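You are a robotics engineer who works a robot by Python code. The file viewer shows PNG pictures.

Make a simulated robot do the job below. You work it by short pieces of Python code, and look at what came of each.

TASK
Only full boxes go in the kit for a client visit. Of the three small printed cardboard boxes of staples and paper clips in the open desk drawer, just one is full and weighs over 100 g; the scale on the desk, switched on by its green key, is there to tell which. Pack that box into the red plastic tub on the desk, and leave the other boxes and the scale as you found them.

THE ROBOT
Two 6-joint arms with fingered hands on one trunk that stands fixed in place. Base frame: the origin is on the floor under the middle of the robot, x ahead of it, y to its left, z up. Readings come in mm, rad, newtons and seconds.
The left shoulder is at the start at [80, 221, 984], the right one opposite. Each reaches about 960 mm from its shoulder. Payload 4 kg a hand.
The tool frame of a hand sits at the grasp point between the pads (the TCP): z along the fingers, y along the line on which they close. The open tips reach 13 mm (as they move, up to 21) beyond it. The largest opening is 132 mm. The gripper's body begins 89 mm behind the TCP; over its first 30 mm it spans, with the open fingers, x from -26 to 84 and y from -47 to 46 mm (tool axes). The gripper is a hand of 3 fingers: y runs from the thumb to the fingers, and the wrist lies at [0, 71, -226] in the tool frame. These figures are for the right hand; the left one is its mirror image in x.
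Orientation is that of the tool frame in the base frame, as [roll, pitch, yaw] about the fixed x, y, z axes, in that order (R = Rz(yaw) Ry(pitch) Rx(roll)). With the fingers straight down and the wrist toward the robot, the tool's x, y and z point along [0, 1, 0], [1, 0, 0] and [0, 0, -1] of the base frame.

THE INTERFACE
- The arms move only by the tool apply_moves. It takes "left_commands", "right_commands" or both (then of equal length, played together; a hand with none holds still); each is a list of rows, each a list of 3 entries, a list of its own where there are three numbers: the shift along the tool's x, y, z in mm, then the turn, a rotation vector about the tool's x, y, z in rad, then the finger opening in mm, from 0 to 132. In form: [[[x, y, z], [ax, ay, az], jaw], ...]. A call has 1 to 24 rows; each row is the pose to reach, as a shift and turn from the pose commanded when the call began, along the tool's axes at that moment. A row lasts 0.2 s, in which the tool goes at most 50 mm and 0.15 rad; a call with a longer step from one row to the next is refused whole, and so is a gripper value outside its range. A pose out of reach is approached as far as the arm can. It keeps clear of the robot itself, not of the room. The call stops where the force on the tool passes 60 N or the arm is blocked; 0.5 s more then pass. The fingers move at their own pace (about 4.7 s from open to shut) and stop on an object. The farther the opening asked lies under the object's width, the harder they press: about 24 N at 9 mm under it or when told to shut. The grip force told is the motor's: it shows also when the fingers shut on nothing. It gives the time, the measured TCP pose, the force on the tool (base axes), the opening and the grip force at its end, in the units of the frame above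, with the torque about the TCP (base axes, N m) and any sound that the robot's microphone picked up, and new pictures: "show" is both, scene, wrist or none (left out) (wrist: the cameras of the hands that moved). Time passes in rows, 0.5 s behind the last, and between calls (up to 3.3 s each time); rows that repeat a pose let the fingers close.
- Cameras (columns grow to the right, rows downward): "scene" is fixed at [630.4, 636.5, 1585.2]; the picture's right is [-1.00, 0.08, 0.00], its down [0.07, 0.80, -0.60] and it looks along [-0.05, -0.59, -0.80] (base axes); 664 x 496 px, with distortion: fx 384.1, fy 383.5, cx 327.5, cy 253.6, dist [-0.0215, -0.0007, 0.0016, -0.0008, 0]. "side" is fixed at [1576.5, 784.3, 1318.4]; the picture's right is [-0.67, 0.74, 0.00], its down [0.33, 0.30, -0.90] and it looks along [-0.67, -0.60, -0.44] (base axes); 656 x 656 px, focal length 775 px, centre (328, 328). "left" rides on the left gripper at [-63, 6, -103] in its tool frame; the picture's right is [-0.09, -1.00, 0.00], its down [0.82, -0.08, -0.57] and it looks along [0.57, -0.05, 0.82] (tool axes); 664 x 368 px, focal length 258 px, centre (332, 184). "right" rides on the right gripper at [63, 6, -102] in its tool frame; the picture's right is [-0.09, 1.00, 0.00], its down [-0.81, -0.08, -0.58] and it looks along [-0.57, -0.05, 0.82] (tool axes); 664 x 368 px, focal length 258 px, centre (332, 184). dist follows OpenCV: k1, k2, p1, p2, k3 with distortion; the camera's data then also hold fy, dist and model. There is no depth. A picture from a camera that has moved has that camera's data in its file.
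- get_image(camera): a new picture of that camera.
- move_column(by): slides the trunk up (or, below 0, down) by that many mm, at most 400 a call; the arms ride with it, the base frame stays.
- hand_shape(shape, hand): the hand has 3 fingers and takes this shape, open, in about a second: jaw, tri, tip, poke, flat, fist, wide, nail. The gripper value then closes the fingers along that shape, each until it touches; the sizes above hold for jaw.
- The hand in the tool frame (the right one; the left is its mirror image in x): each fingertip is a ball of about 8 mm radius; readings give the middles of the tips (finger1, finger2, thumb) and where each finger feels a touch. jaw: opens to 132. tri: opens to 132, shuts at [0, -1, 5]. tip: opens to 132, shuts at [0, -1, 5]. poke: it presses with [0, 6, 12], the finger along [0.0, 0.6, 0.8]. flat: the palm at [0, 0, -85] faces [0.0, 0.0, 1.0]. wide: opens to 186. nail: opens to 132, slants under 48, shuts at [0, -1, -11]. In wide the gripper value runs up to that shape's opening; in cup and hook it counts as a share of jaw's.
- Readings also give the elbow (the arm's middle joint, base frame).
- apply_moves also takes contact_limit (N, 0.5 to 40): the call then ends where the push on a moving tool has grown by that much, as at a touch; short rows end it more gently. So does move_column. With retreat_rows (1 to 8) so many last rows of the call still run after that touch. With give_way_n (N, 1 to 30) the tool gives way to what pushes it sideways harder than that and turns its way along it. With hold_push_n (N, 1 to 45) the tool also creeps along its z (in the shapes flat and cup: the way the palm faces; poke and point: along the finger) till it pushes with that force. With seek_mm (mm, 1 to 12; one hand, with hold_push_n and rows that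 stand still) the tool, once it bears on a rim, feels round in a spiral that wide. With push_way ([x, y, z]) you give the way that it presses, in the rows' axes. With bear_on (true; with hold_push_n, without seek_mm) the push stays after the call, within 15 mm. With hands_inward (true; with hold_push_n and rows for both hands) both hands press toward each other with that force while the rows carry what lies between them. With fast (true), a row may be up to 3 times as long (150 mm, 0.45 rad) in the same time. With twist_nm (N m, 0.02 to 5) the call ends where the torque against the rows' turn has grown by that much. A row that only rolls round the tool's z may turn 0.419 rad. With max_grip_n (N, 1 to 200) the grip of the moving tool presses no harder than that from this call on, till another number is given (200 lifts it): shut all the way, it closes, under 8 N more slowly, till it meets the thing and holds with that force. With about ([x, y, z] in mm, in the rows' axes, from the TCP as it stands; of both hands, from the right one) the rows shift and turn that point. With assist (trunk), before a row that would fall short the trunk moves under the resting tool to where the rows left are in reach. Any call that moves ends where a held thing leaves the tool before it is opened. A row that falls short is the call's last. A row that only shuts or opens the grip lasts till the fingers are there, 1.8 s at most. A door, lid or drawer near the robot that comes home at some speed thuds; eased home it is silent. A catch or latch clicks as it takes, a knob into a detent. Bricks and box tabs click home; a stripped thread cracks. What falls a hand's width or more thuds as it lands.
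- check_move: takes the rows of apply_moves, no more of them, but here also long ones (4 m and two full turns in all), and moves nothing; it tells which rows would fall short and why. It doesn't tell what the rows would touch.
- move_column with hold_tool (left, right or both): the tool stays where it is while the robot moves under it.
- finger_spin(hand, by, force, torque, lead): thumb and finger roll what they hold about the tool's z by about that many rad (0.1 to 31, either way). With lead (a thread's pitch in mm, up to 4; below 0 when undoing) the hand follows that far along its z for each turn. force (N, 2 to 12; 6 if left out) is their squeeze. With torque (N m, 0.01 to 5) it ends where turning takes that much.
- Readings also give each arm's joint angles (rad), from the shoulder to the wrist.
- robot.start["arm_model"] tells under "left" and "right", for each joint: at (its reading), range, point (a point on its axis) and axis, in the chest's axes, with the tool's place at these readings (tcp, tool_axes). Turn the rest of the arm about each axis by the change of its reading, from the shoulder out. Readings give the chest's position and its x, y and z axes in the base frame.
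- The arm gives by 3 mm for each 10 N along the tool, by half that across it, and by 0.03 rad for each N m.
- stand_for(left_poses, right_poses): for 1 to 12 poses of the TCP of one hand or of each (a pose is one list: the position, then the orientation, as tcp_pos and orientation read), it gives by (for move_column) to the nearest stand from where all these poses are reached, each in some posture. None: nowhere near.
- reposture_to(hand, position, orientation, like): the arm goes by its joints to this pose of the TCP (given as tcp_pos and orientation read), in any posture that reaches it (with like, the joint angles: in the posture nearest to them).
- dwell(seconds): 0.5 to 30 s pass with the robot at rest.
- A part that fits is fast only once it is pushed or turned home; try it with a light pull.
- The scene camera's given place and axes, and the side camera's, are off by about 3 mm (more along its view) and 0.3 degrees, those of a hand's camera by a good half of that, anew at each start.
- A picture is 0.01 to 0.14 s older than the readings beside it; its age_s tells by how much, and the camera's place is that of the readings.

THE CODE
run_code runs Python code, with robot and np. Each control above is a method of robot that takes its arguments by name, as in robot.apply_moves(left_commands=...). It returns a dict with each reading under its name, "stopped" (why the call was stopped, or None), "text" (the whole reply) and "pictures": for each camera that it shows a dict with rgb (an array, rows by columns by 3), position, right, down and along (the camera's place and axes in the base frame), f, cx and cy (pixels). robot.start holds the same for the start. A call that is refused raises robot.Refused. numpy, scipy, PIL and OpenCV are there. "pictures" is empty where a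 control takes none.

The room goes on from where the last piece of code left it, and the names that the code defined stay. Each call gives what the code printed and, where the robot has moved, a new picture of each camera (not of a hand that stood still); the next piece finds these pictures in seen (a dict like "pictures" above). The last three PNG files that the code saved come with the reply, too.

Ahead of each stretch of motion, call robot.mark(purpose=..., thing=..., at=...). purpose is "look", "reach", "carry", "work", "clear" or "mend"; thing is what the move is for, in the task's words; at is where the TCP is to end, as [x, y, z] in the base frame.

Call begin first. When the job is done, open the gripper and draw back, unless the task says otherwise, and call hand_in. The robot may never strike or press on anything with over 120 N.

Request:
begin()

```text
The code runs in /workdir/runs/start0.
time_s: 0.0
left_tcp_pos: [686.3, 441.9, 413.0]
left_orientation: [2.667, -0.165, 1.612]
left_force: [0.5, 0.4, -0.8]
left_moment: [0.02, 0.01, -0.02]
left_opening: 131.9
left_grasp_force: 0.0
left_shape: jaw
left_fingertips: [[-12.4, 73.6, 5.0], [11.7, 73.9, 4.9], [-0.1, -74.6, 3.9]]
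left_joint angles: [0.316, 0.681, 0.0, 0.759, -0.211, -1.62, -0.248]
left_elbow: [332.8, 303.6, 714.7]
right_tcp_pos: [264.3, -213.5, 1033.0]
right_orientation: [3.14, 0.0, 1.572]
right_force: [0.0, 0.3, 0.8]
right_moment: [0.02, -0.01, 0.0]
right_opening: 131.9
right_grasp_force: 0.0
right_shape: jaw
right_fingertips: [[11.8, 74.1, 5.2], [-12.2, 73.7, 4.8], [0.0, -75.3, 3.6]]
right_joint angles: [-0.065, 1.326, 0.0, 2.258, -0.04, 1.997, 0.038]
right_elbow: [450.7, -195.2, 927.2]
trunk travel left (down, up): [-236.0, 604.0]
chest position: [-3.8, -6.6, 987.1]
chest axes: [[1.0, 0.0, 0.005], [0.0, 1.0, 0.0077], [-0.005, -0.0077, 1.0]]
at 0 s; pictures: scene, right, left, side
```

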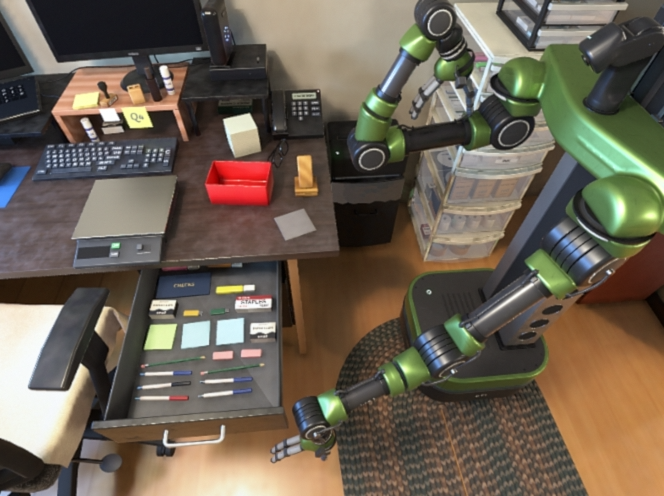

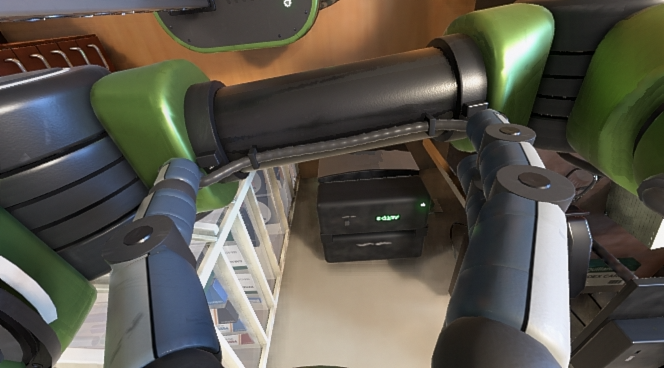

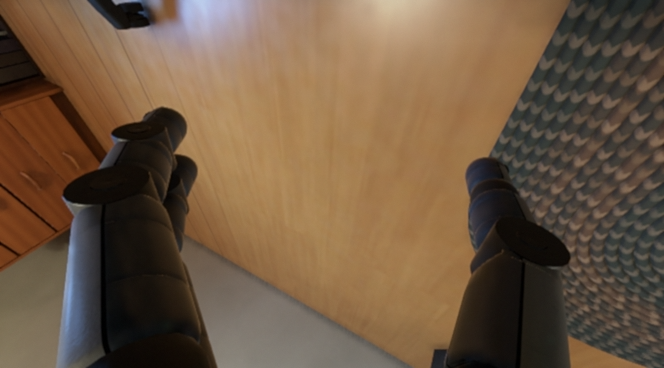

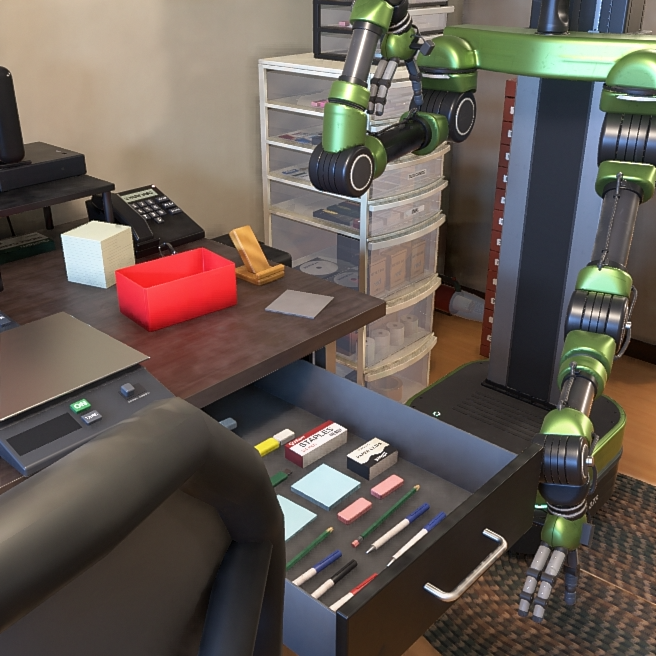

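```python
import numpy as np, cv2, json
from PIL import Image
s=robot.start
print(s.keys())
print(json.dumps(s['arm_model'],default=str))
for k,p in s['pictures'].items():
    print(k,{a:(b if a!='rgb' else b.shape) for a,b in p.items()})
def crop(p,box,z,name):
    im=Image.fromarray(p['rgb'] if isinstance(p,dict) else p).crop(box)
    im=im.resize((im.width*z,im.height*z),Image.BICUBIC); im.save(name)
P0=s['pictures']
crop(P0['scene'],(90,250,310,450),5,'a.png')
crop(P0['scene'],(50,130,350,290),4,'b.png')
crop(P0['side'],(200,340,550,620),3,'c.png')
```

```text
dict_keys(['stopped', 'text', 'time_s', 'left_tcp_pos', 'left_orientation', 'left_force', 'left_moment', 'left_opening', 'left_grasp_force', 'left_shape', 'left_fingertips', 'left_joint angles', 'left_elbow', 'right_tcp_pos', 'right_orientation', 'right_force', 'right_moment', 'right_opening', 'right_grasp_force', 'right_shape', 'right_fingertips', 'right_joint angles', 'right_elbow', 'trunk travel left (down, up)', 'chest position', 'chest axes', 'pictures', 'arm_model'])
{"left": {"at": [0.31503, 0.68085, 0.0, 0.75852, -0.21101, -1.61897, -0.24819], "range": [[-1.8675, 1.8675], [-1.15192, 2.16421], [0.0, 0.0], [0.03491, 2.56563], [-2.86234, 2.86234], [-2.00713, 2.00713], [-3.00197, 3.00197]], "point": [[85.4, 229.1, 97.9], [84.9, 228.3, -5.8], [151.8, 249.6, -93.7], [336.0, 308.6, -275.1], [434.2, 340.2, -327.8], [653.3, 411.5, -359.9], [636.7, 421.1, -427.3]], "axis": [[0.005, 0.0077, 1.0], [0.3099, -0.9508, 0.0057], [0.0, 0.0, 0.0], [0.3099, -0.9508, 0.0057], [-0.9419, -0.3062, 0.1381], [0.2759, -0.9398, -0.2019], [0.2367, -0.1371, 0.9619]], "slides": [false, false, false, false, false, false, false], "tcp": [689.8, 448.0, -590.7], "tool_axes": [[-0.0386, 0.9879, 0.1503], [0.8958, -0.0324, 0.4432], [0.4427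, 0.1518, -0.8837]]}, "right": {"at": [-0.06493, 1.32662, 0.0, 2.25863, -0.03997, 1.99613, 0.03822], "range": [[-1.8675, 1.8675], [-1.15192, 2.16421], [0.0, 0.0], [0.03491, 2.56563], [-2.86234, 2.86234], [-2.00713, 2.00713], [-3.00197, 3.00197]], "point": [[85.4, -212.5, 101.2], [84.9, -213.3, -2.4], [193.7, -206.4, -30.2], [456.9, -189.5, -58.2], [444.8, -189.5, 57.0], [346.2, -194.3, 267.6], [300.7, -195.1, 214.3]], "axis": [[-0.005, -0.0077, -1.0], [0.0649, -0.9979, 0.0073], [0.0, 0.0, 0.0], [0.0649, -0.9979, 0.0073], [-0.4239, -0.0209, 0.9055], [0.0289, -0.9995, -0.0096], [-0.6498, -0.0115, -0.7601]], "slides": [false, false, false, false, false, false, false], "tcp": [273.5, -197.7, 42.6], "tool_axes": [[0.0002, 0.9999, -0.0152], [1.0, -0.0003, -0.0091], [-0.0091, -0.0152, -0.9998]]}}
scene {'position': array([ 630.4,  636.5, 1585.2]), 'right': array([-0.9964,  0.0844,  0.    ]), 'down': array([ 0.0677,  0.7995, -0.5968]), 'along': array([-0.0504, -0.5947, -0.8024]), 'f': 384.1, 'cx': 327.5, 'cy': 253.6, 'fy': 383.5, 'dist': array([-0.0215, -0.0007,  0.0016, -0.0008,  0.    ]), 'model': 'radial', 'age_s': 0.114, 'rgb': (496, 664, 3)}
right {'position': array([ 268.8, -150.1, 1134.6]), 'right': array([ 9.957e-01, -9.350e-02,  2.000e-04]), 'down': array([-0.0766, -0.8151,  0.5743]), 'along': array([-0.0535, -0.5718, -0.8187]), 'f': 257.6, 'cx': 332.0, 'cy': 184.0, 'age_s': 0.025, 'rgb': (368, 664, 3)}
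left {'position': array([646.7, 362.7, 495.7]), 'right': array([-0.8839, -0.0514, -0.4649]), 'down': array([-0.3593,  0.7107,  0.6047]), 'along': array([ 0.2994,  0.7015, -0.6467]), 'f': 257.6, 'cx': 332.0, 'cy': 184.0, 'age_s': 0.018, 'rgb': (368, 664, 3)}
side {'position': array([1576.5,  784.3, 1318.4]), 'right': array([-0.67  ,  0.7423,  0.    ]), 'down': array([ 0.3278,  0.2958, -0.8972]), 'along': array([-0.666 , -0.6012, -0.4415]), 'f': 774.8, 'cx': 328.0, 'cy': 328.0, 'age_s': 0.12, 'rgb': (656, 656, 3)}
at 0 s; pictures: a.png, b.png, c.png
```

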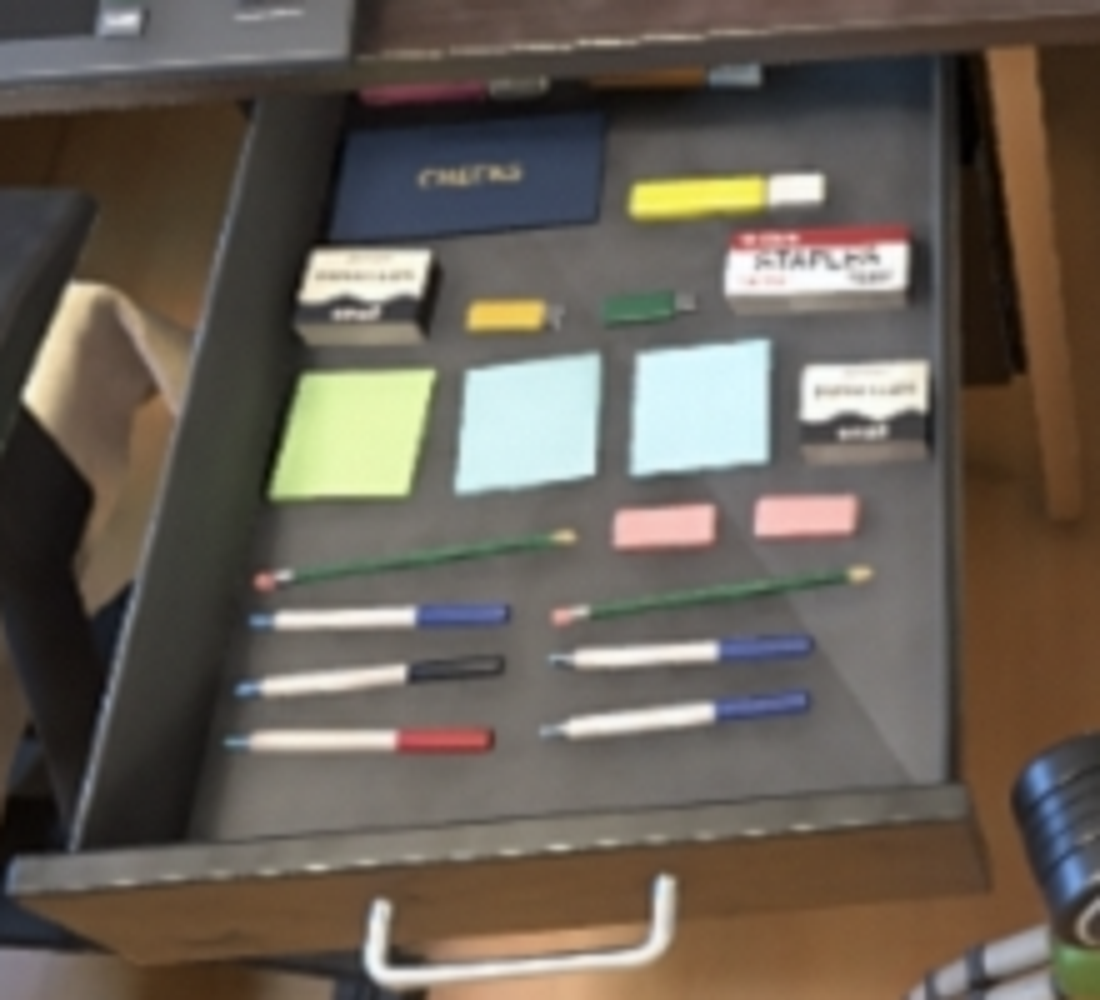

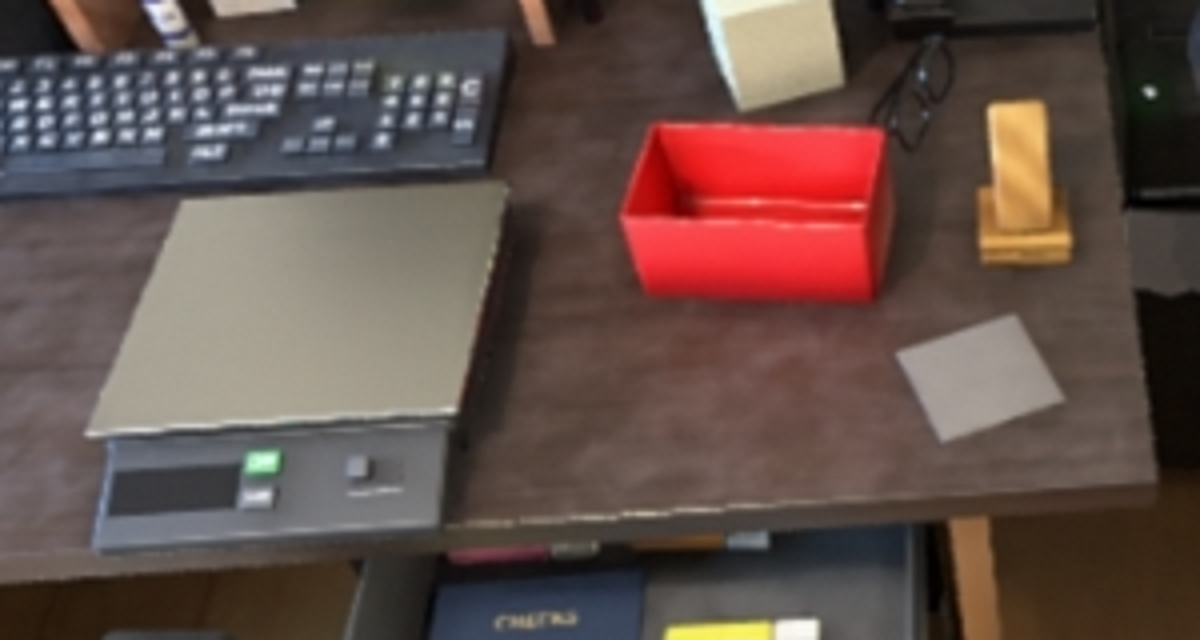

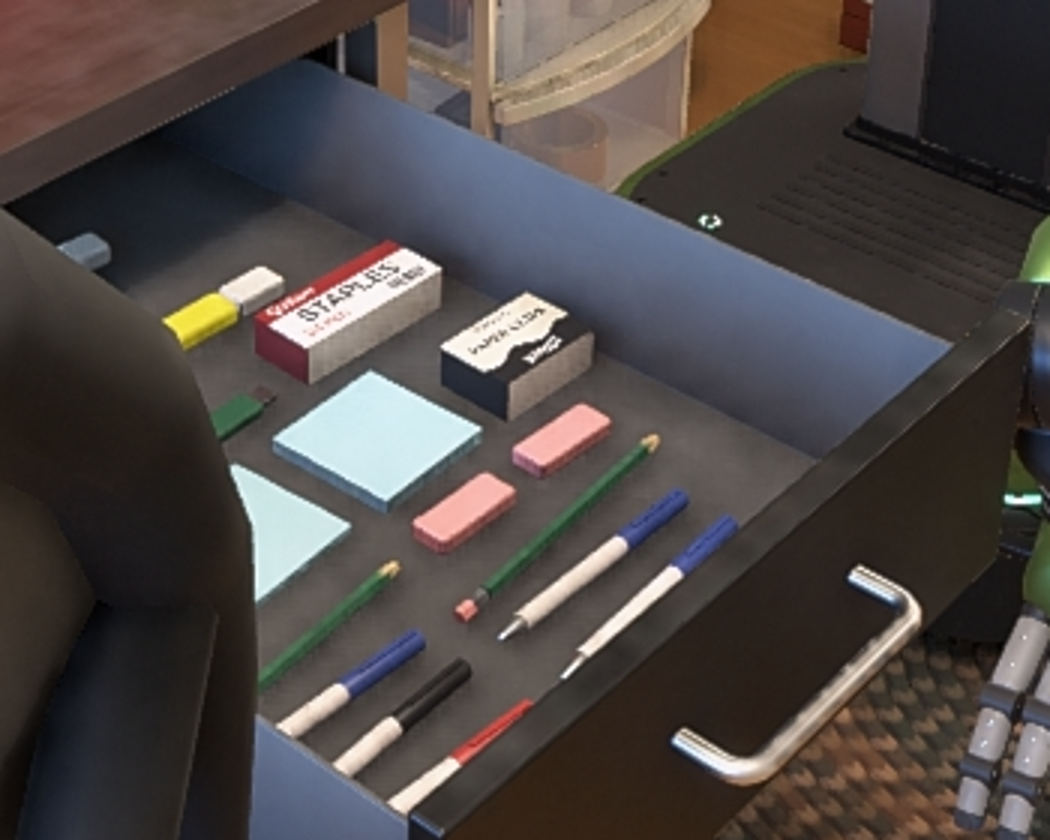

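```python
from scipy.spatial.transform import Rotation as Rot
def ray(p,u,v):
    if 'dist' in p:
        K=np.array([[p['f'],0,p['cx']],[0,p.get('fy',p['f']),p['cy']],[0,0,1.]])
        x,y=cv2.undistortPoints(np.array([[[u,v]]],float),K,np.array(p['dist'],float))[0,0]
    else:
        x=(u-p['cx'])/p['f'];y=(v-p['cy'])/p['f']
    d=np.array(p['right'])*x+np.array(p['down'])*y+np.array(p['along'])
    return np.array(p['position'],float),d/np.linalg.norm(d)
def proj(p,X):
    d=np.array(X,float)-p['position']
    c=np.array([d@p['right'],d@p['down'],d@p['along']])
    if 'dist' in p:
        K=np.array([[p['f'],0,p['cx']],[0,p.get('fy',p['f']),p['cy']],[0,0,1.]])
        return cv2.projectPoints(c[None],np.zeros(3),np.zeros(3),K,np.array(p['dist'],float))[0][0,0]
    return np.array([p['cx']+p['f']*c[0]/c[2],p['cy']+p['f']*c[1]/c[2]])
def onz(p,u,v,z):
    o,d=ray(p,u,v); return o+d*(z-o[2])/d[2]
def tri(*obs):
    A=np.zeros((3,3));b=np.zeros(3);rs=[]
    for p,u,v in obs:
        o,d=ray(p,u,v);M=np.eye(3)-np.outer(d,d);A+=M;b+=M@o;rs.append((o,M))
    X=np.linalg.solve(A,b)
    return X.round(1),[round(float(np.linalg.norm(M@(X-o))),1) for o,M in rs]
def avg(cam,n=8):
    ps=[robot.get_image(camera=cam)['pictures'][cam] for _ in range(n)]
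    p=dict(ps[-1]);p['rgb']=np.clip(np.mean([q['rgb'].astype(float) for q in ps],0),0,255).astype(np.uint8);return p
from PIL import ImageDraw
def cropg(p,box,z,name,step=10,pts=None,gamma=1.0):
    a=p['rgb'] if isinstance(p,dict) else p
    if gamma!=1: a=(255*(a/255.)**gamma).astype(np.uint8)
    im=Image.fromarray(a).crop(box)
    im=im.resize((im.width*z,im.height*z),Image.BICUBIC)
    d=ImageDraw.Draw(im)
    if step:
      for u in range((box[0]//step+1)*step,box[2],step):
        x=(u-box[0]+.5)*z; d.line([x,0,x,8],fill='yellow'); d.text((x+2,8),str(u),fill='yellow')
      for v in range((box[1]//step+1)*step,box[3],step):
        y=(v-box[1]+.5)*z; d.line([0,y,8,y],fill='yellow'); d.text((10,y-4),str(v),fill='yellow')
    if pts is not None:
        for q in pts:
            u,v=proj(p,q) if len(q)==3 else q
            x=(u-box[0]+.5)*z;y=(v-box[1]+.5)*z
            d.ellipse([x-2,y-2,x+2,y+2],outline='magenta',fill='magenta')
    im.save(name)
SC=avg('scene');SD=avg('side')
print(robot.get_image(camera='scene')['text'])
cropg(SC,(220,285,290,350),14,'a.png')
cropg(SD,(275,410,405,490),9,'b.png')
cropg(SD,(0,300,200,490),6,'c.png')
```

```text
taken
at 0 s; pictures: a.png, b.png, c.png
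```

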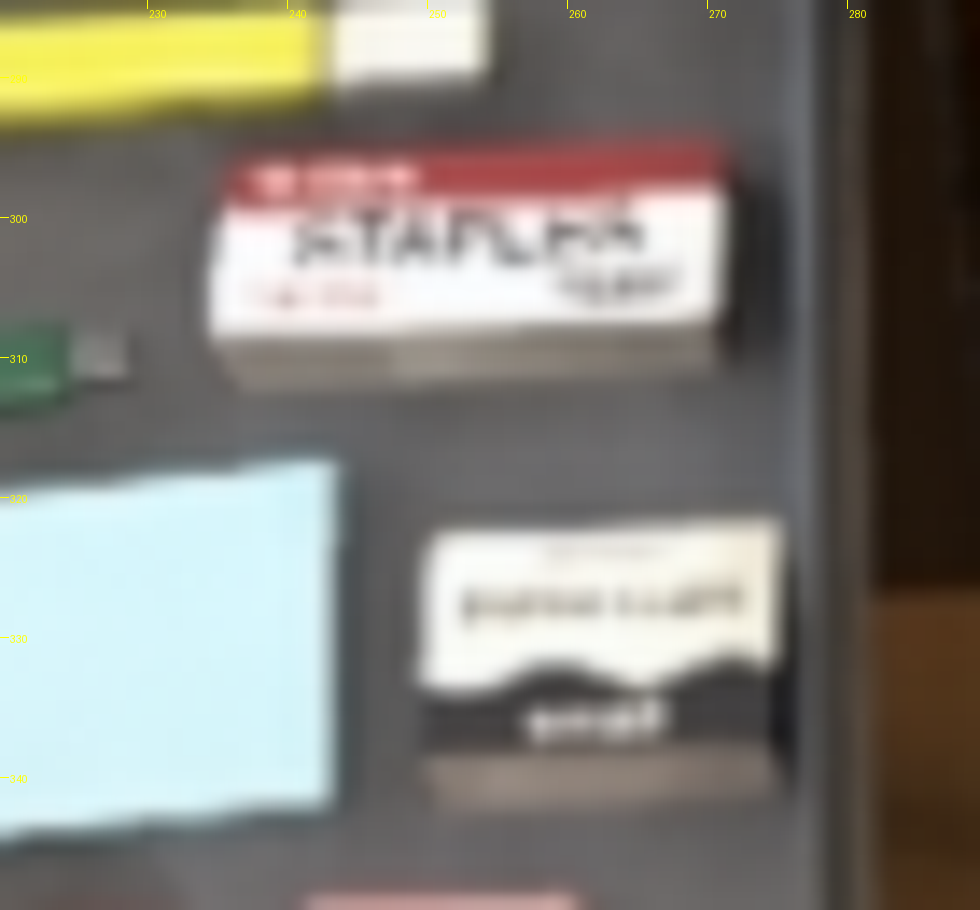

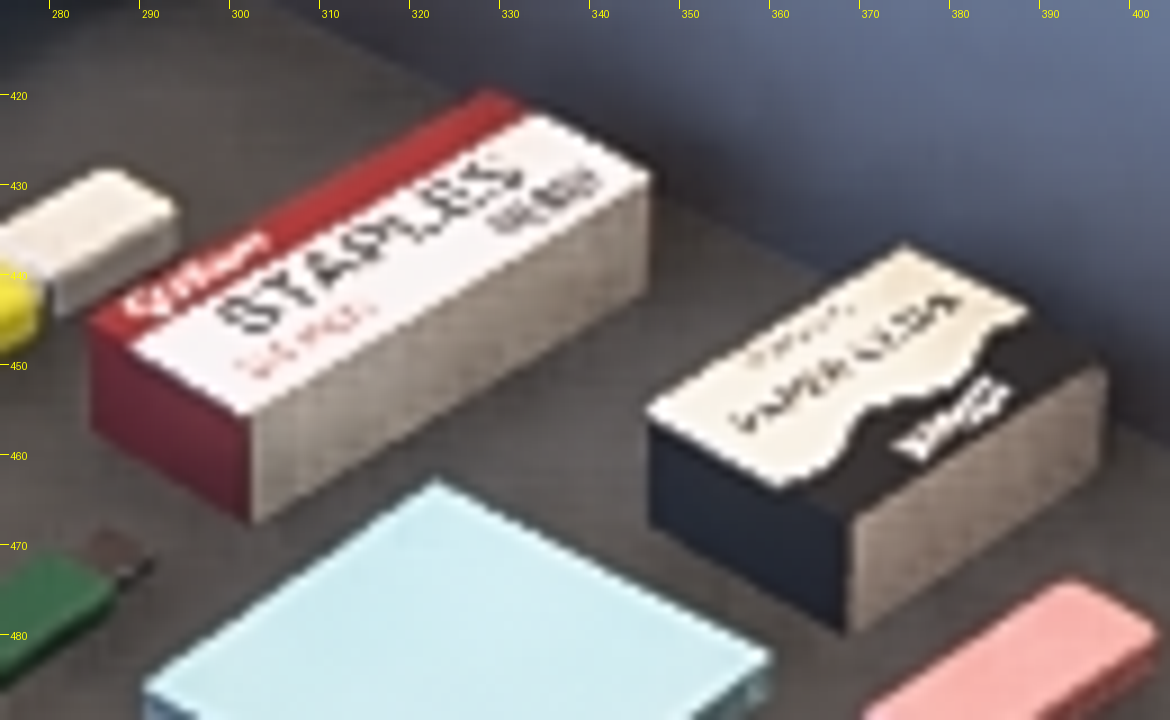

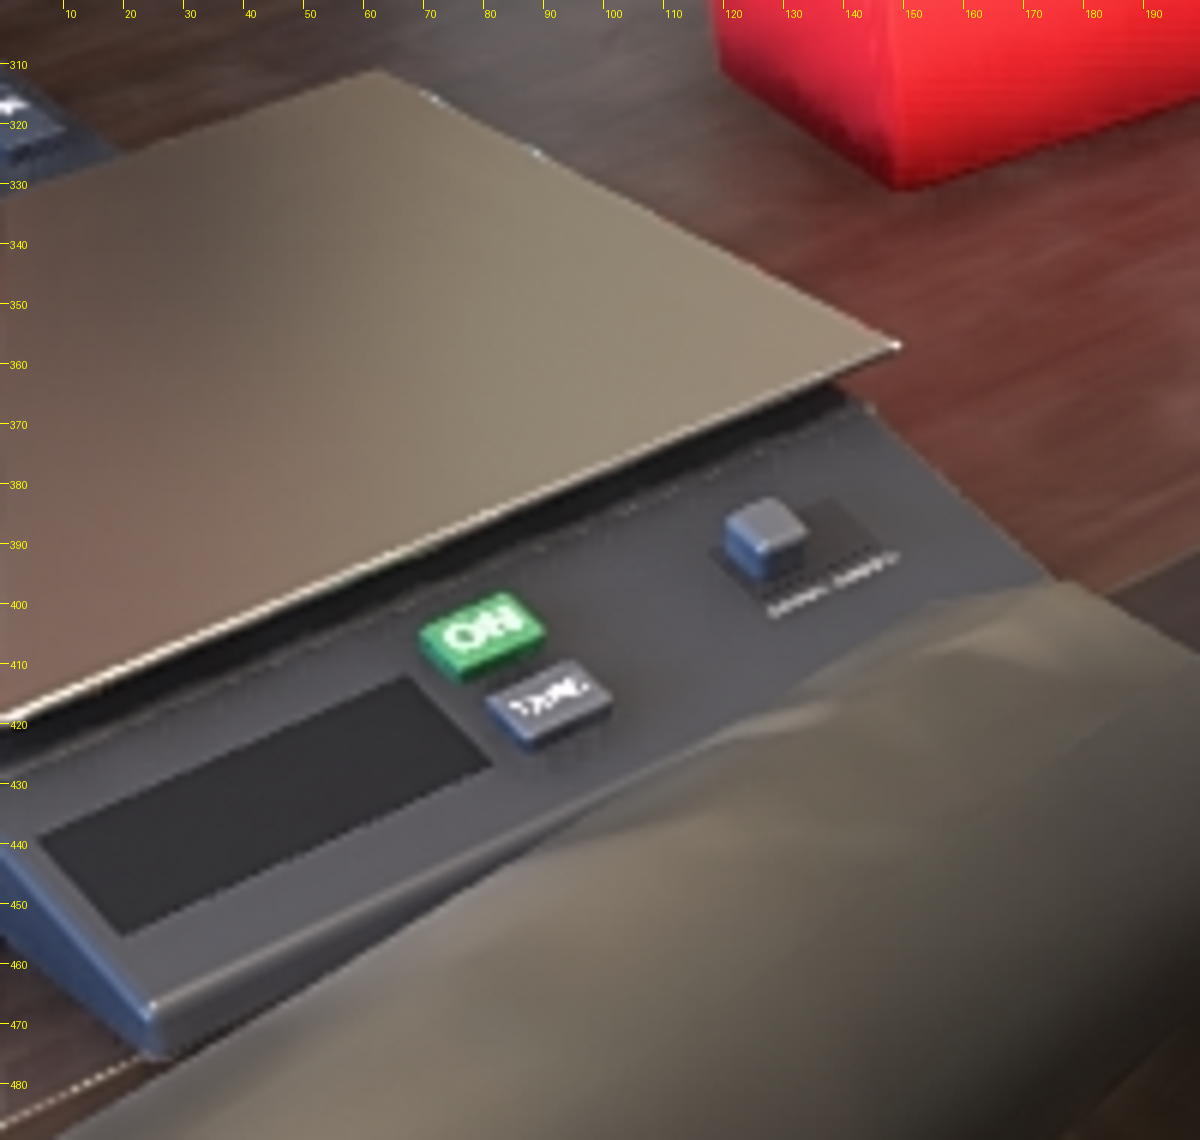

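```python
cropg(SC,(65,220,175,280),11,'a.png')
cropg(SC,(125,280,200,345),14,'b.png')
cropg(SD,(100,215,400,400),4,'c.png',step=20)
print('staples')
for a,b in [((235.7,295.8),(284.2,445)),((271.2,294.3),(328.7,419)),((270.8,307.2),(346.8,429)),((234.2,308.5),(302.3,455.5))]:
    print(tri((SC,*a),(SD,*b)))
print('clips near')
for a,b in [((250,322.5),(346.2,455)),((275.2,321.5),(375,436.5)),((274.7,337.3),(397.5,449.5)),((249.3,338.4),(369,467.5))]:
    print(tri((SC,*a),(SD,*b)))
print('pad',tri((SC,243.5,317.3),(SD,323,462.7)),tri((SC,243,342),(SD,360.3,482.3)))
```

```text
staples
(array([852.9,  36.2, 596.8]), [0.3, 0.3])
(array([748.1,  39.2, 596.9]), [1.0, 1.0])
(array([749.4,  81.5, 595.8]), [1.5, 1.5])
(array([854.8,  78.7, 597.4]), [0.6, 0.6])
clips near
(array([807.2, 128.4, 597.5]), [0.2, 0.2])
(array([736.4, 130.4, 597.2]), [0.5, 0.5])
(array([738.1, 177.8, 594.9]), [0.2, 0.2])
(array([807.7, 175.9, 596.7]), [0.3, 0.3])
pad (array([830. , 100.4, 580.6]), [0.7, 0.7]) (array([828.1, 176.7, 579.9]), [1.0, 1.0])
at 0 s; pictures: a.png, b.png, c.png
```

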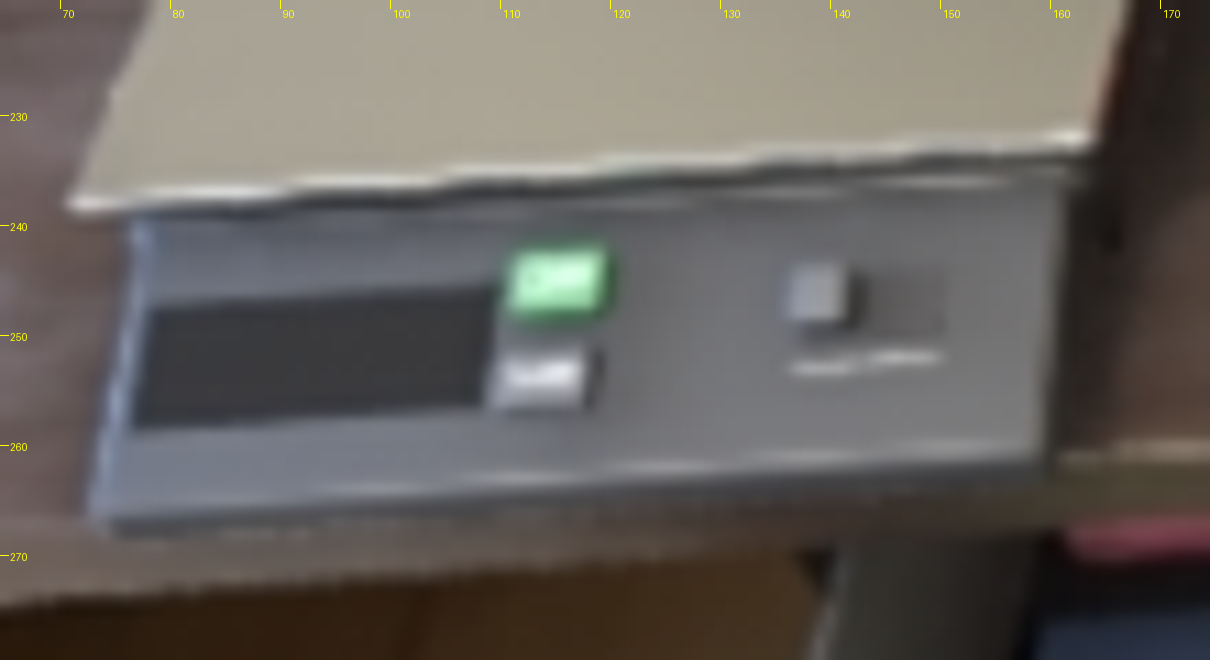

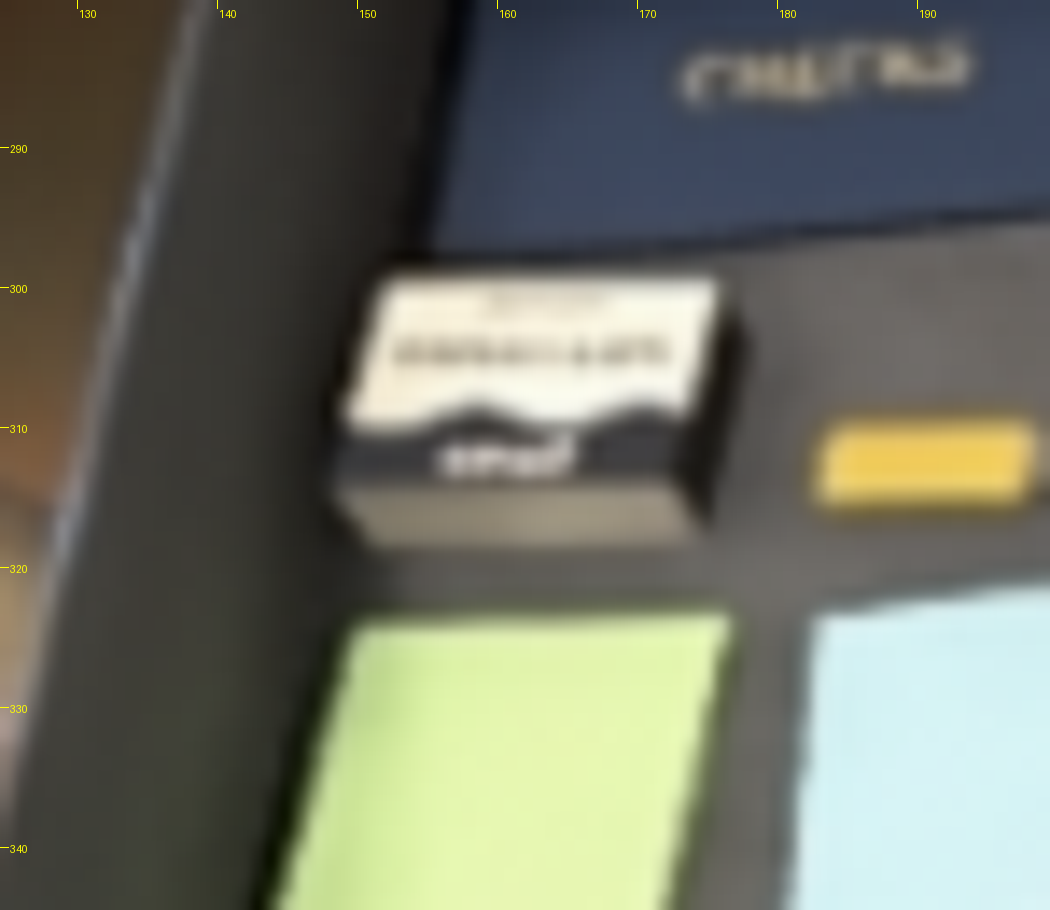

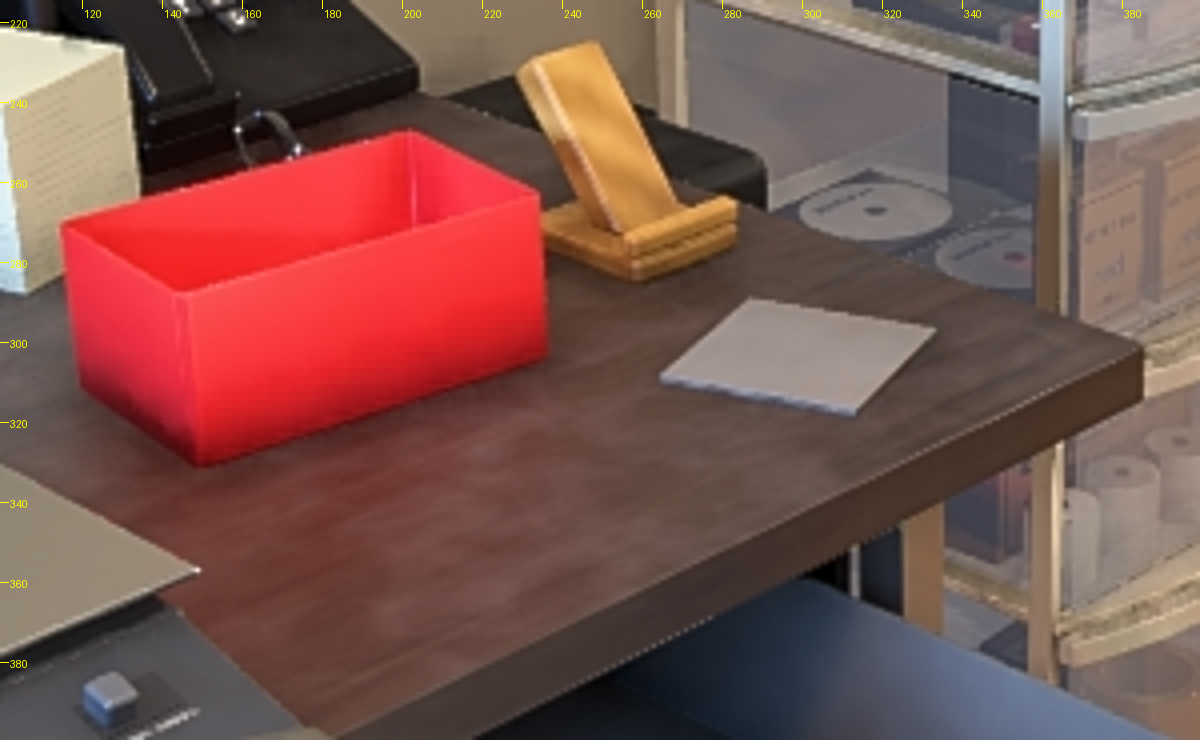

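```python
print('far clips')
for a in [(151.8,299.2),(175.8,299.3),(172.3,314),(148.2,314.2)]: print(onz(SC,*a,596.7).round(1))
print('ON',tri((SC,115.2,244.9),(SD,79.8,404.3)))
for a,b in [((111.2,242.3),(69.3,404)),((119.9,241.9),(83.2,398)),((119.2,247.6),(90.3,404.3)),((110.3,248),(76.3,410.7))]:
    print('  ',tri((SC,*a),(SD,*b)))
print('TARE',tri((SC,113.7,253.7),(SD,91,415.5)))
print('slider',tri((SC,138.8,246.2),(SD,127,386.5)))
print('disp')
for a,b in [((78,247.7),(5.3,439)),((109.7,245.5),(67.5,411.8)),((108.3,256.3),(82,427)),((76.3,258.7),(20,455.5))]:
    print('  ',tri((SC,*a),(SD,*b)))
print('plate',tri((SC,163.8,232.2),(SD,149.5,356.8)),tri((SC,177,175.3),(SD,62,311)))
zp=tri((SC,163.8,232.2),(SD,149.5,356.8))[0][2]
print(onz(SC,70.8,238,zp),onz(SC,95,179.8,zp))
print('tub')
for a,b in [((213,160.5),(115,270.5)),((271,161.5),(201.5,246.7)),((267,186.3),(234,262.7)),((205,183.7),(145.3,287.5))]:
    print('  ',tri((SC,*a),(SD,*b)))
print('tub bottom',tri((SC,211,203.5),(SD,150,331)),tri((SC,268,205),(SD,236,303.5)))
print('desk corner',tri((SC,339,250),(SD,385,301.5)))
print('drawer near wall',tri((SC,279.5,406),(SD,517,454.5)))
print('drawer front', tri((SC,282,407),(SD,538,443)), tri((SC,92,428),(SD,347,617)))
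cropg(SC,(0,240,350,496),4,'a.png',step=20,gamma=0.7)
cropg(SD,(250,340,600,656),4,'b.png',step=20,gamma=0.7)
```

```text
far clips
[1100.1   27.3  596.7]
[1028.9   33.6  596.7]
[1031.7   82.   596.7]
[1101.2   76.9  596.7]
ON (array([1147.1,  -43.7,  775. ]), [1.5, 1.5])
   (array([1158.1,  -50.9,  777.9]), [1.1, 1.1])
   (array([1136.2,  -52.4,  776.1]), [1.6, 1.6])
   (array([1136. ,  -36.1,  772.6]), [2.1, 2.1])
   (array([1158.2,  -34.6,  774.2]), [1.4, 1.4])
TARE (array([1147.5,  -18.4,  768.8]), [1.2, 1.2])
slider (array([1080.8,  -31.7,  777.7]), [1.8, 1.8])
disp
   (array([1249.8,  -47.3,  770.2]), [1.8, 1.8])
   (array([1164.4,  -46.6,  770.4]), [1.3, 1.3])
   (array([1164.2,  -16. ,  761. ]), [0.4, 0.4])
   (array([1249.4,  -16.3,  760.7]), [1.0, 1.0])
plate (array([1017.3,  -66.9,  786.4]), [1.0, 1.0]) (array([1017.9, -299.6,  785.3]), [2.9, 2.9])
[1265.73603792  -67.29255908  786.4       ] [1264.21226752 -297.05763185  786.4       ]
tub
   (array([ 901.2, -318. ,  817.5]), [1.3, 1.3])
   (array([ 724.7, -299.6,  816.6]), [2.0, 2.0])
   (array([ 736.5, -195. ,  814.7]), [3.2, 3.2])
   (array([ 913.7, -213.5,  819.7]), [1.3, 1.3])
tub bottom (array([ 915.3, -211.1,  741.5]), [2.0, 2.0]) (array([ 742.1, -190.8,  740. ]), [1.7, 1.7])
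desk corner (array([544.3,  -5.4, 734.2]), [1.2, 1.2])
drawer near wall (array([720.7, 379.1, 669.4]), [4.6, 4.6])
drawer front (array([710.8, 396.1, 696. ]), [2.3, 2.3]) (array([1125.6,  404.1,  693.6]), [0.2, 0.2])
at 0 s; pictures: a.png, b.png
```

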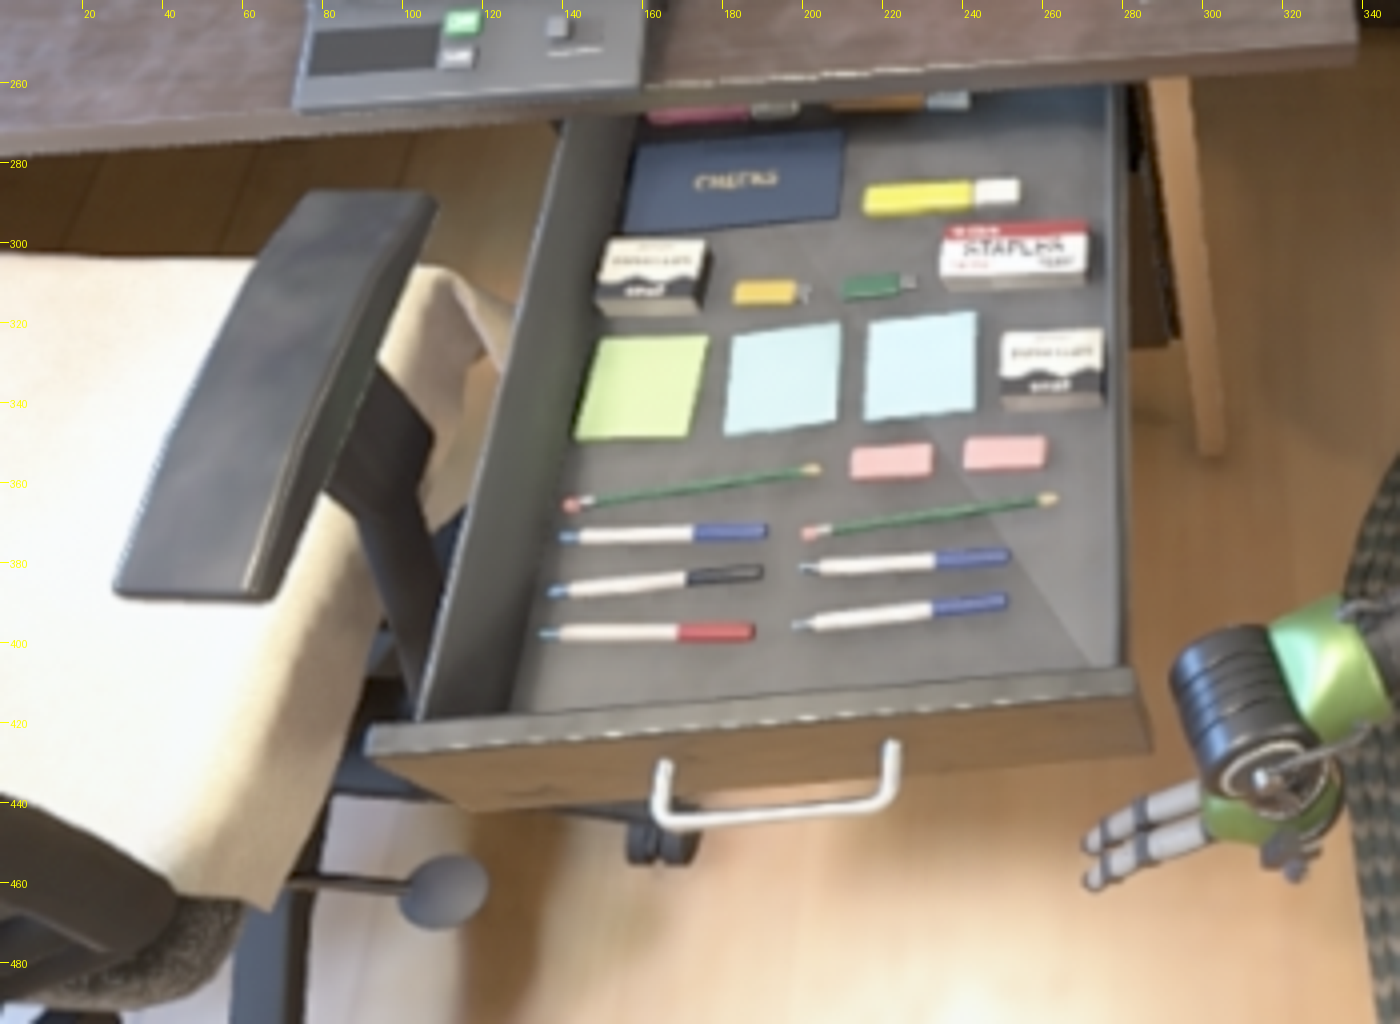

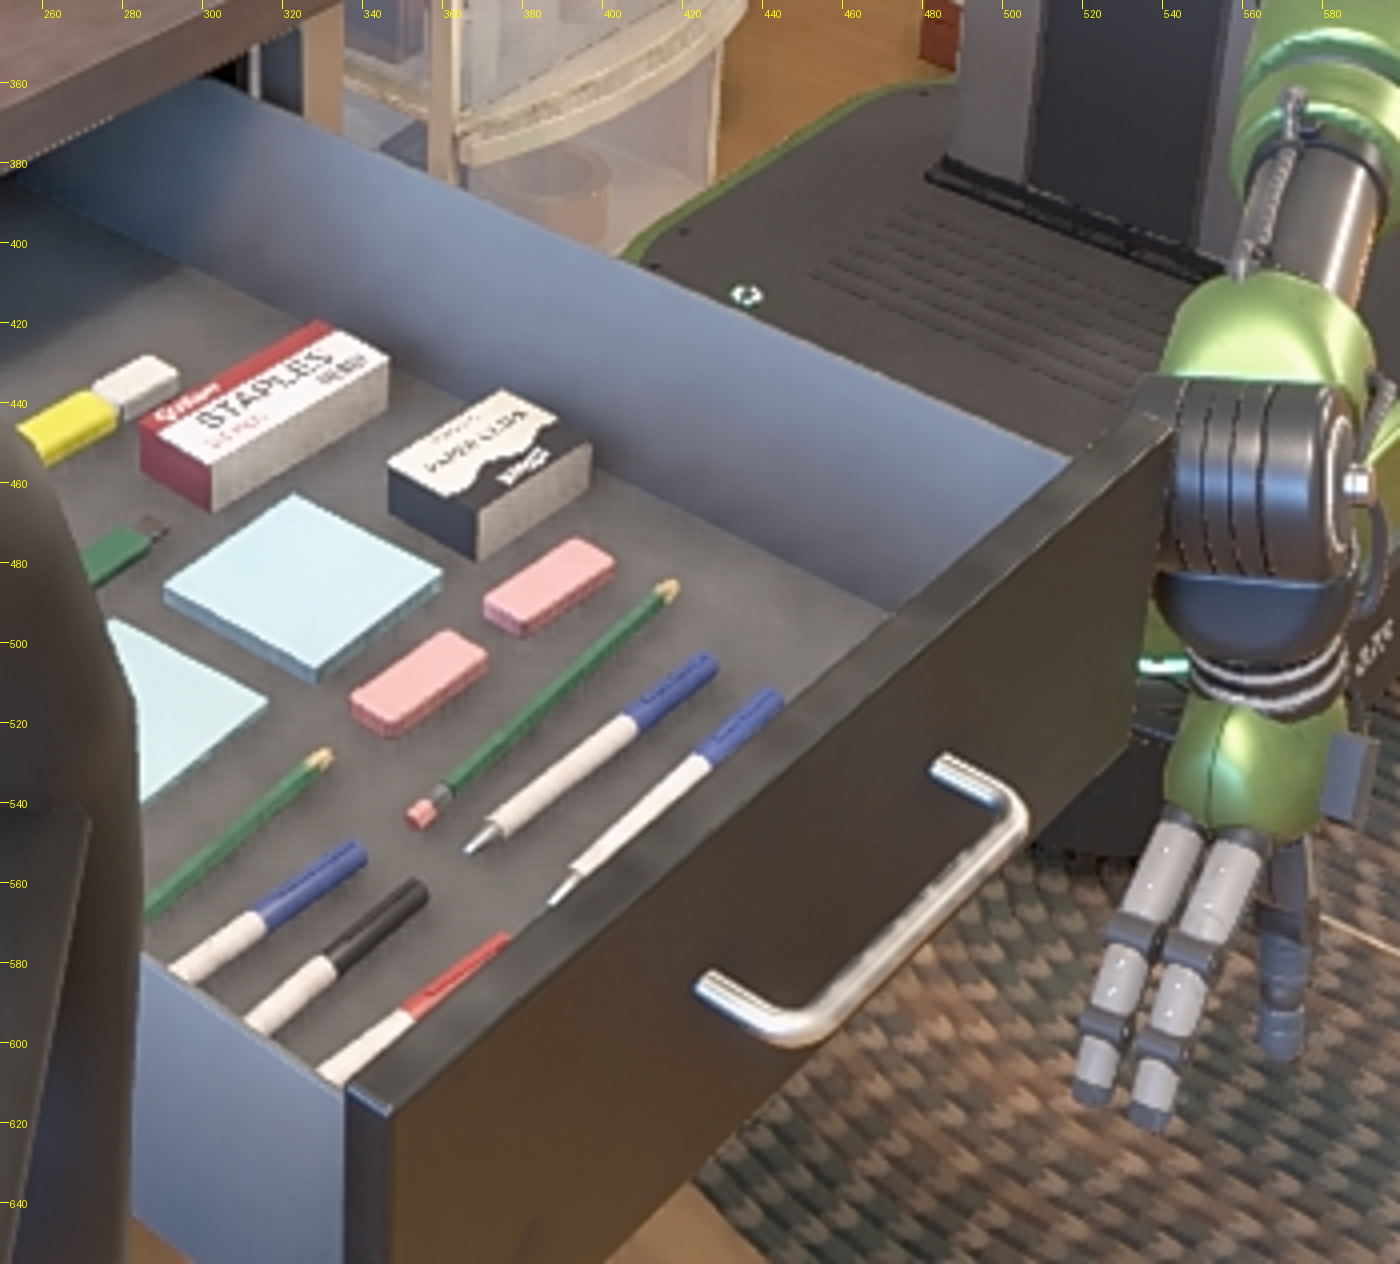

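```python
def Rm(o): return Rot.from_euler('xyz',o).as_matrix()
def rpy(R): return Rot.from_matrix(R).as_euler('xyz')
for h in ['left','right']:
    R=Rm(s[h+'_orientation']);t=np.array(s[h+'_tcp_pos'])
    for f in s[h+'_fingertips']:
        X=t+R@np.array(f);print(h,X.round(),proj(SC,X).round(1),proj(SD,X).round(1))
def frame(z,y):
    z=np.array(z,float);z/=np.linalg.norm(z);y=np.array(y,float);y-=z*(y@z);y/=np.linalg.norm(y)
    return np.c_[np.cross(y,z),y,z]
for name,pos in [('key',[1140,-44,785]),('plate',[1040,-200,805]),('plate0',[1000,-220,805]),('far',[1060,55,590]),('staples',[801,59,590]),('near',[772,153,590]),('tub',[820,-256,770])]:
    for tilt in [0,30,60,80]:
        a=np.radians(tilt)
        for yn,y in [('fwd',[np.cos(a),0,np.sin(a)]),('back',[-np.cos(a),0,-np.sin(a)]),('+y',[0,1,0]),('-y',[0,-1,0])]:
            R=frame([np.sin(a),0,-np.cos(a)],y)
            out=[]
            for h in ['left','right']:
                r=robot.stand_for(**{h+'_poses':[list(map(float,pos))+rpy(R).tolist()]})
                out.append(r.get('by'))
            if any(o is not None for o in out): print(name,tilt,yn,out)
print(r)
```

```text
left [755. 428. 440.] [275.2 447.1] [520.7 606.6]
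left [754. 451. 444.] [275.4 456.5] [535.7 612.5]
left [622. 445. 376.] [324.8 453.9] [567.5 594.7]
right [ 338. -202. 1028.] [415.  111.9] [377. 109.]
right [ 338. -226. 1028.] [413.1 106.3] [367.8 107.3]
right [ 189. -214. 1029.] [471.4 106.2] [416.6  97.9]
staples 0 back [-100.0, None]
staples 30 back [-200.0, -200.0]
staples 30 +y [-200.0, None]
staples 30 -y [-200.0, -200.0]
staples 60 fwd [-200.0, -200.0]
staples 60 back [-100.0, -200.0]
staples 60 +y [-100.0, -200.0]
staples 60 -y [-200.0, -200.0]
staples 80 fwd [-100.0, -200.0]
staples 80 back [-200.0, -200.0]
staples 80 +y [-100.0, -200.0]
staples 80 -y [-200.0, -200.0]
near 0 back [100.0, None]
near 30 back [0.0, -200.0]
near 30 +y [-200.0, None]
near 30 -y [-200.0, -200.0]
near 60 fwd [0.0, -200.0]
near 60 back [0.0, -200.0]
near 60 +y [0.0, -200.0]
near 60 -y [-100.0, -200.0]
near 80 fwd [0.0, -200.0]
near 80 back [-100.0, -200.0]
near 80 +y [-100.0, -200.0]
near 80 -y [-100.0, -200.0]
tub 30 back [None, 200.0]
tub 30 +y [None, 0.0]
tub 30 -y [None, 0.0]
tub 60 fwd [None, 0.0]
tub 60 back [None, 0.0]
tub 60 +y [-100.0, 0.0]
tub 60 -y [None, 0.0]
tub 80 fwd [None, 0.0]
tub 80 back [None, 0.0]
tub 80 +y [-100.0, 0.0]
tub 80 -y [None, 0.0]
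{'stopped': None, 'text': 'by: 0.0', 'by': 0.0, 'pictures': {}}
at 0 s; pictures: scene, side
```

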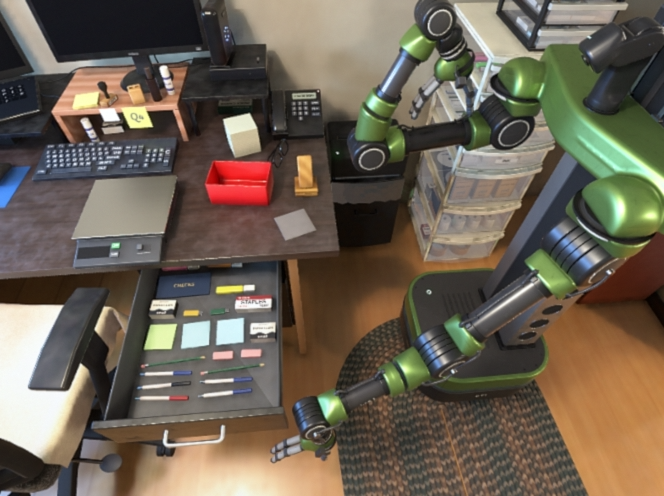

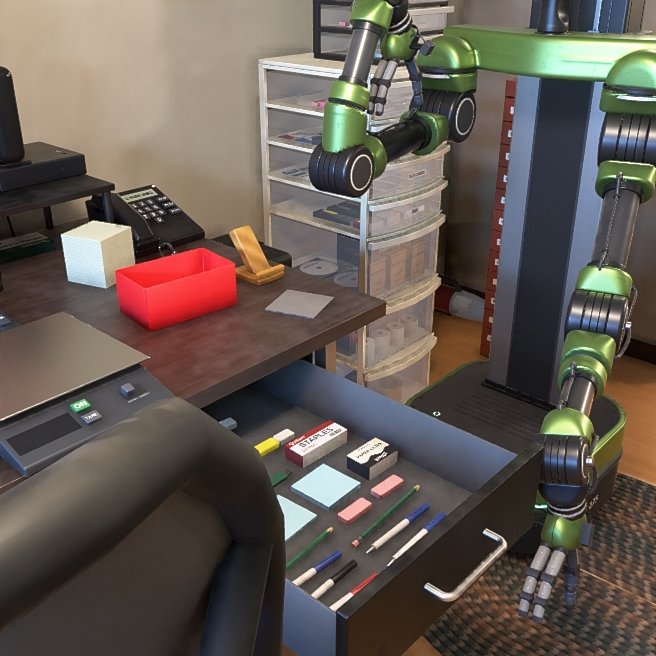

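```python
from scipy.optimize import least_squares
AM=s['arm_model']; CH0=np.array(s['chest position'],float); CA=np.array(s['chest axes'],float).T
def fk(h,q,dz=0.,ch=None):
    m=AM[h];R=np.eye(3);t=np.zeros(3);pts=[];axs=[]
    c=(CH0+[0,0,dz]) if ch is None else np.array(ch,float)
    for i in range(7):
        p=np.array(m['point'][i]);a=np.array(m['axis'][i])
        pts.append(c+CA@(R@p+t));axs.append(CA@R@a)
        if i==2: continue
        Ri=cv2.Rodrigues(a/np.linalg.norm(a)*(q[i]-m['at'][i]))[0]
        t=R@(p-Ri@p)+t;R=R@Ri
    return c+CA@(R@np.array(m['tcp'])+t),CA@R@np.array(m['tool_axes']).T,np.array(pts),np.array(axs)
for h in ['left','right']:
    t,R,pts,axs=fk(h,s[h+'_joint angles']);print(h,t.round(1),rpy(R).round(3),pts[3].round(1),s[h+'_tcp_pos'],s[h+'_elbow'])
    L=np.linalg.norm(pts[3]-pts[1])+np.linalg.norm(pts[5]-pts[3])+np.linalg.norm(t-pts[5])
    print(' shoulder',pts[1].round(),'stretch',L.round(),{n:round(float(np.linalg.norm(np.array(p)-pts[1][:2]))) for n,p in dict(key=[1147,-44],plate_mid=[1141,-182],plate_edge=[1017,-221 if h=='right' else -67],far_box=[1065,55]).items()})
def overlay(p,box,z,name,segs,gamma=.7):
    a=(255*(p['rgb']/255.)**gamma).astype(np.uint8)
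    im=Image.fromarray(a).crop(box);im=im.resize((im.width*z,im.height*z),Image.BICUBIC);d=ImageDraw.Draw(im)
    for sg,col in segs:
        uv=[((proj(p,X)-box[:2]+.5)*z).tolist() for X in sg]
        d.line([tuple(x) for x in uv],fill=col,width=1)
    im.save(name)
def circ(c,a,r,n=24):
    a=a/np.linalg.norm(a);u=np.cross(a,[.3,.5,.81]);u/=np.linalg.norm(u);v=np.cross(a,u)
    th=np.linspace(0,2*np.pi,n+1);return c+r*(np.cos(th)[:,None]*u+np.sin(th)[:,None]*v)
def rings(h,q,dz=0,ch=None):
    t,R,P,A=fk(h,q,dz,ch);o=[]
    for w in(-42,42):o.append((circ(P[5]+A[5]*w,A[5],45),'red'))
    for w in(-55,55):o.append((circ(P[3]+A[3]*w,A[3],56),'red'))
    for l,r in((50,44),(95,40),(110,30),(190,30),(200,45),(270,50)):o.append((circ(P[5]+A[4]*l*np.sign(A[4]@(P[4]-P[5])),A[4],r),'yellow'))
    f=(P[6]-P[5]);f/=np.linalg.norm(f)
    for l,r in((35,46),(70,36)):o.append((circ(P[5]+f*l,f,r),'cyan'))
    return o
overlay(SD,(500,270,656,630),4,'a.png',rings('left',s['left_joint angles']))
overlay(SC,(260,300,500,480),5,'b.png',rings('left',s['left_joint angles']))
overlay(SC,(330,0,580,270),4,'c.png',rings('right',s['right_joint angles']))
```

```text
left [688.7 446.6 403.5] [ 2.672 -0.158  1.612] [333.5 304.4 716.1] [686.3, 441.9, 413.0] [332.8, 303.6, 714.7]
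 shoulder [ 81. 222. 983.] stretch 958.0 {'key': 1098, 'plate_mid': 1134, 'plate_edge': 979, 'far_box': 998}
right [ 269.8 -204.6 1029.5] [-3.137  0.007  1.571] [ 453.4 -195.6  929.5] [264.3, -213.5, 1033.0] [450.7, -195.2, 927.2]
 shoulder [  81. -220.  983.] stretch 958.0 {'key': 1080, 'plate_mid': 1061, 'plate_edge': 936, 'far_box': 1022}
at 0 s; pictures: a.png, b.png, c.png
```

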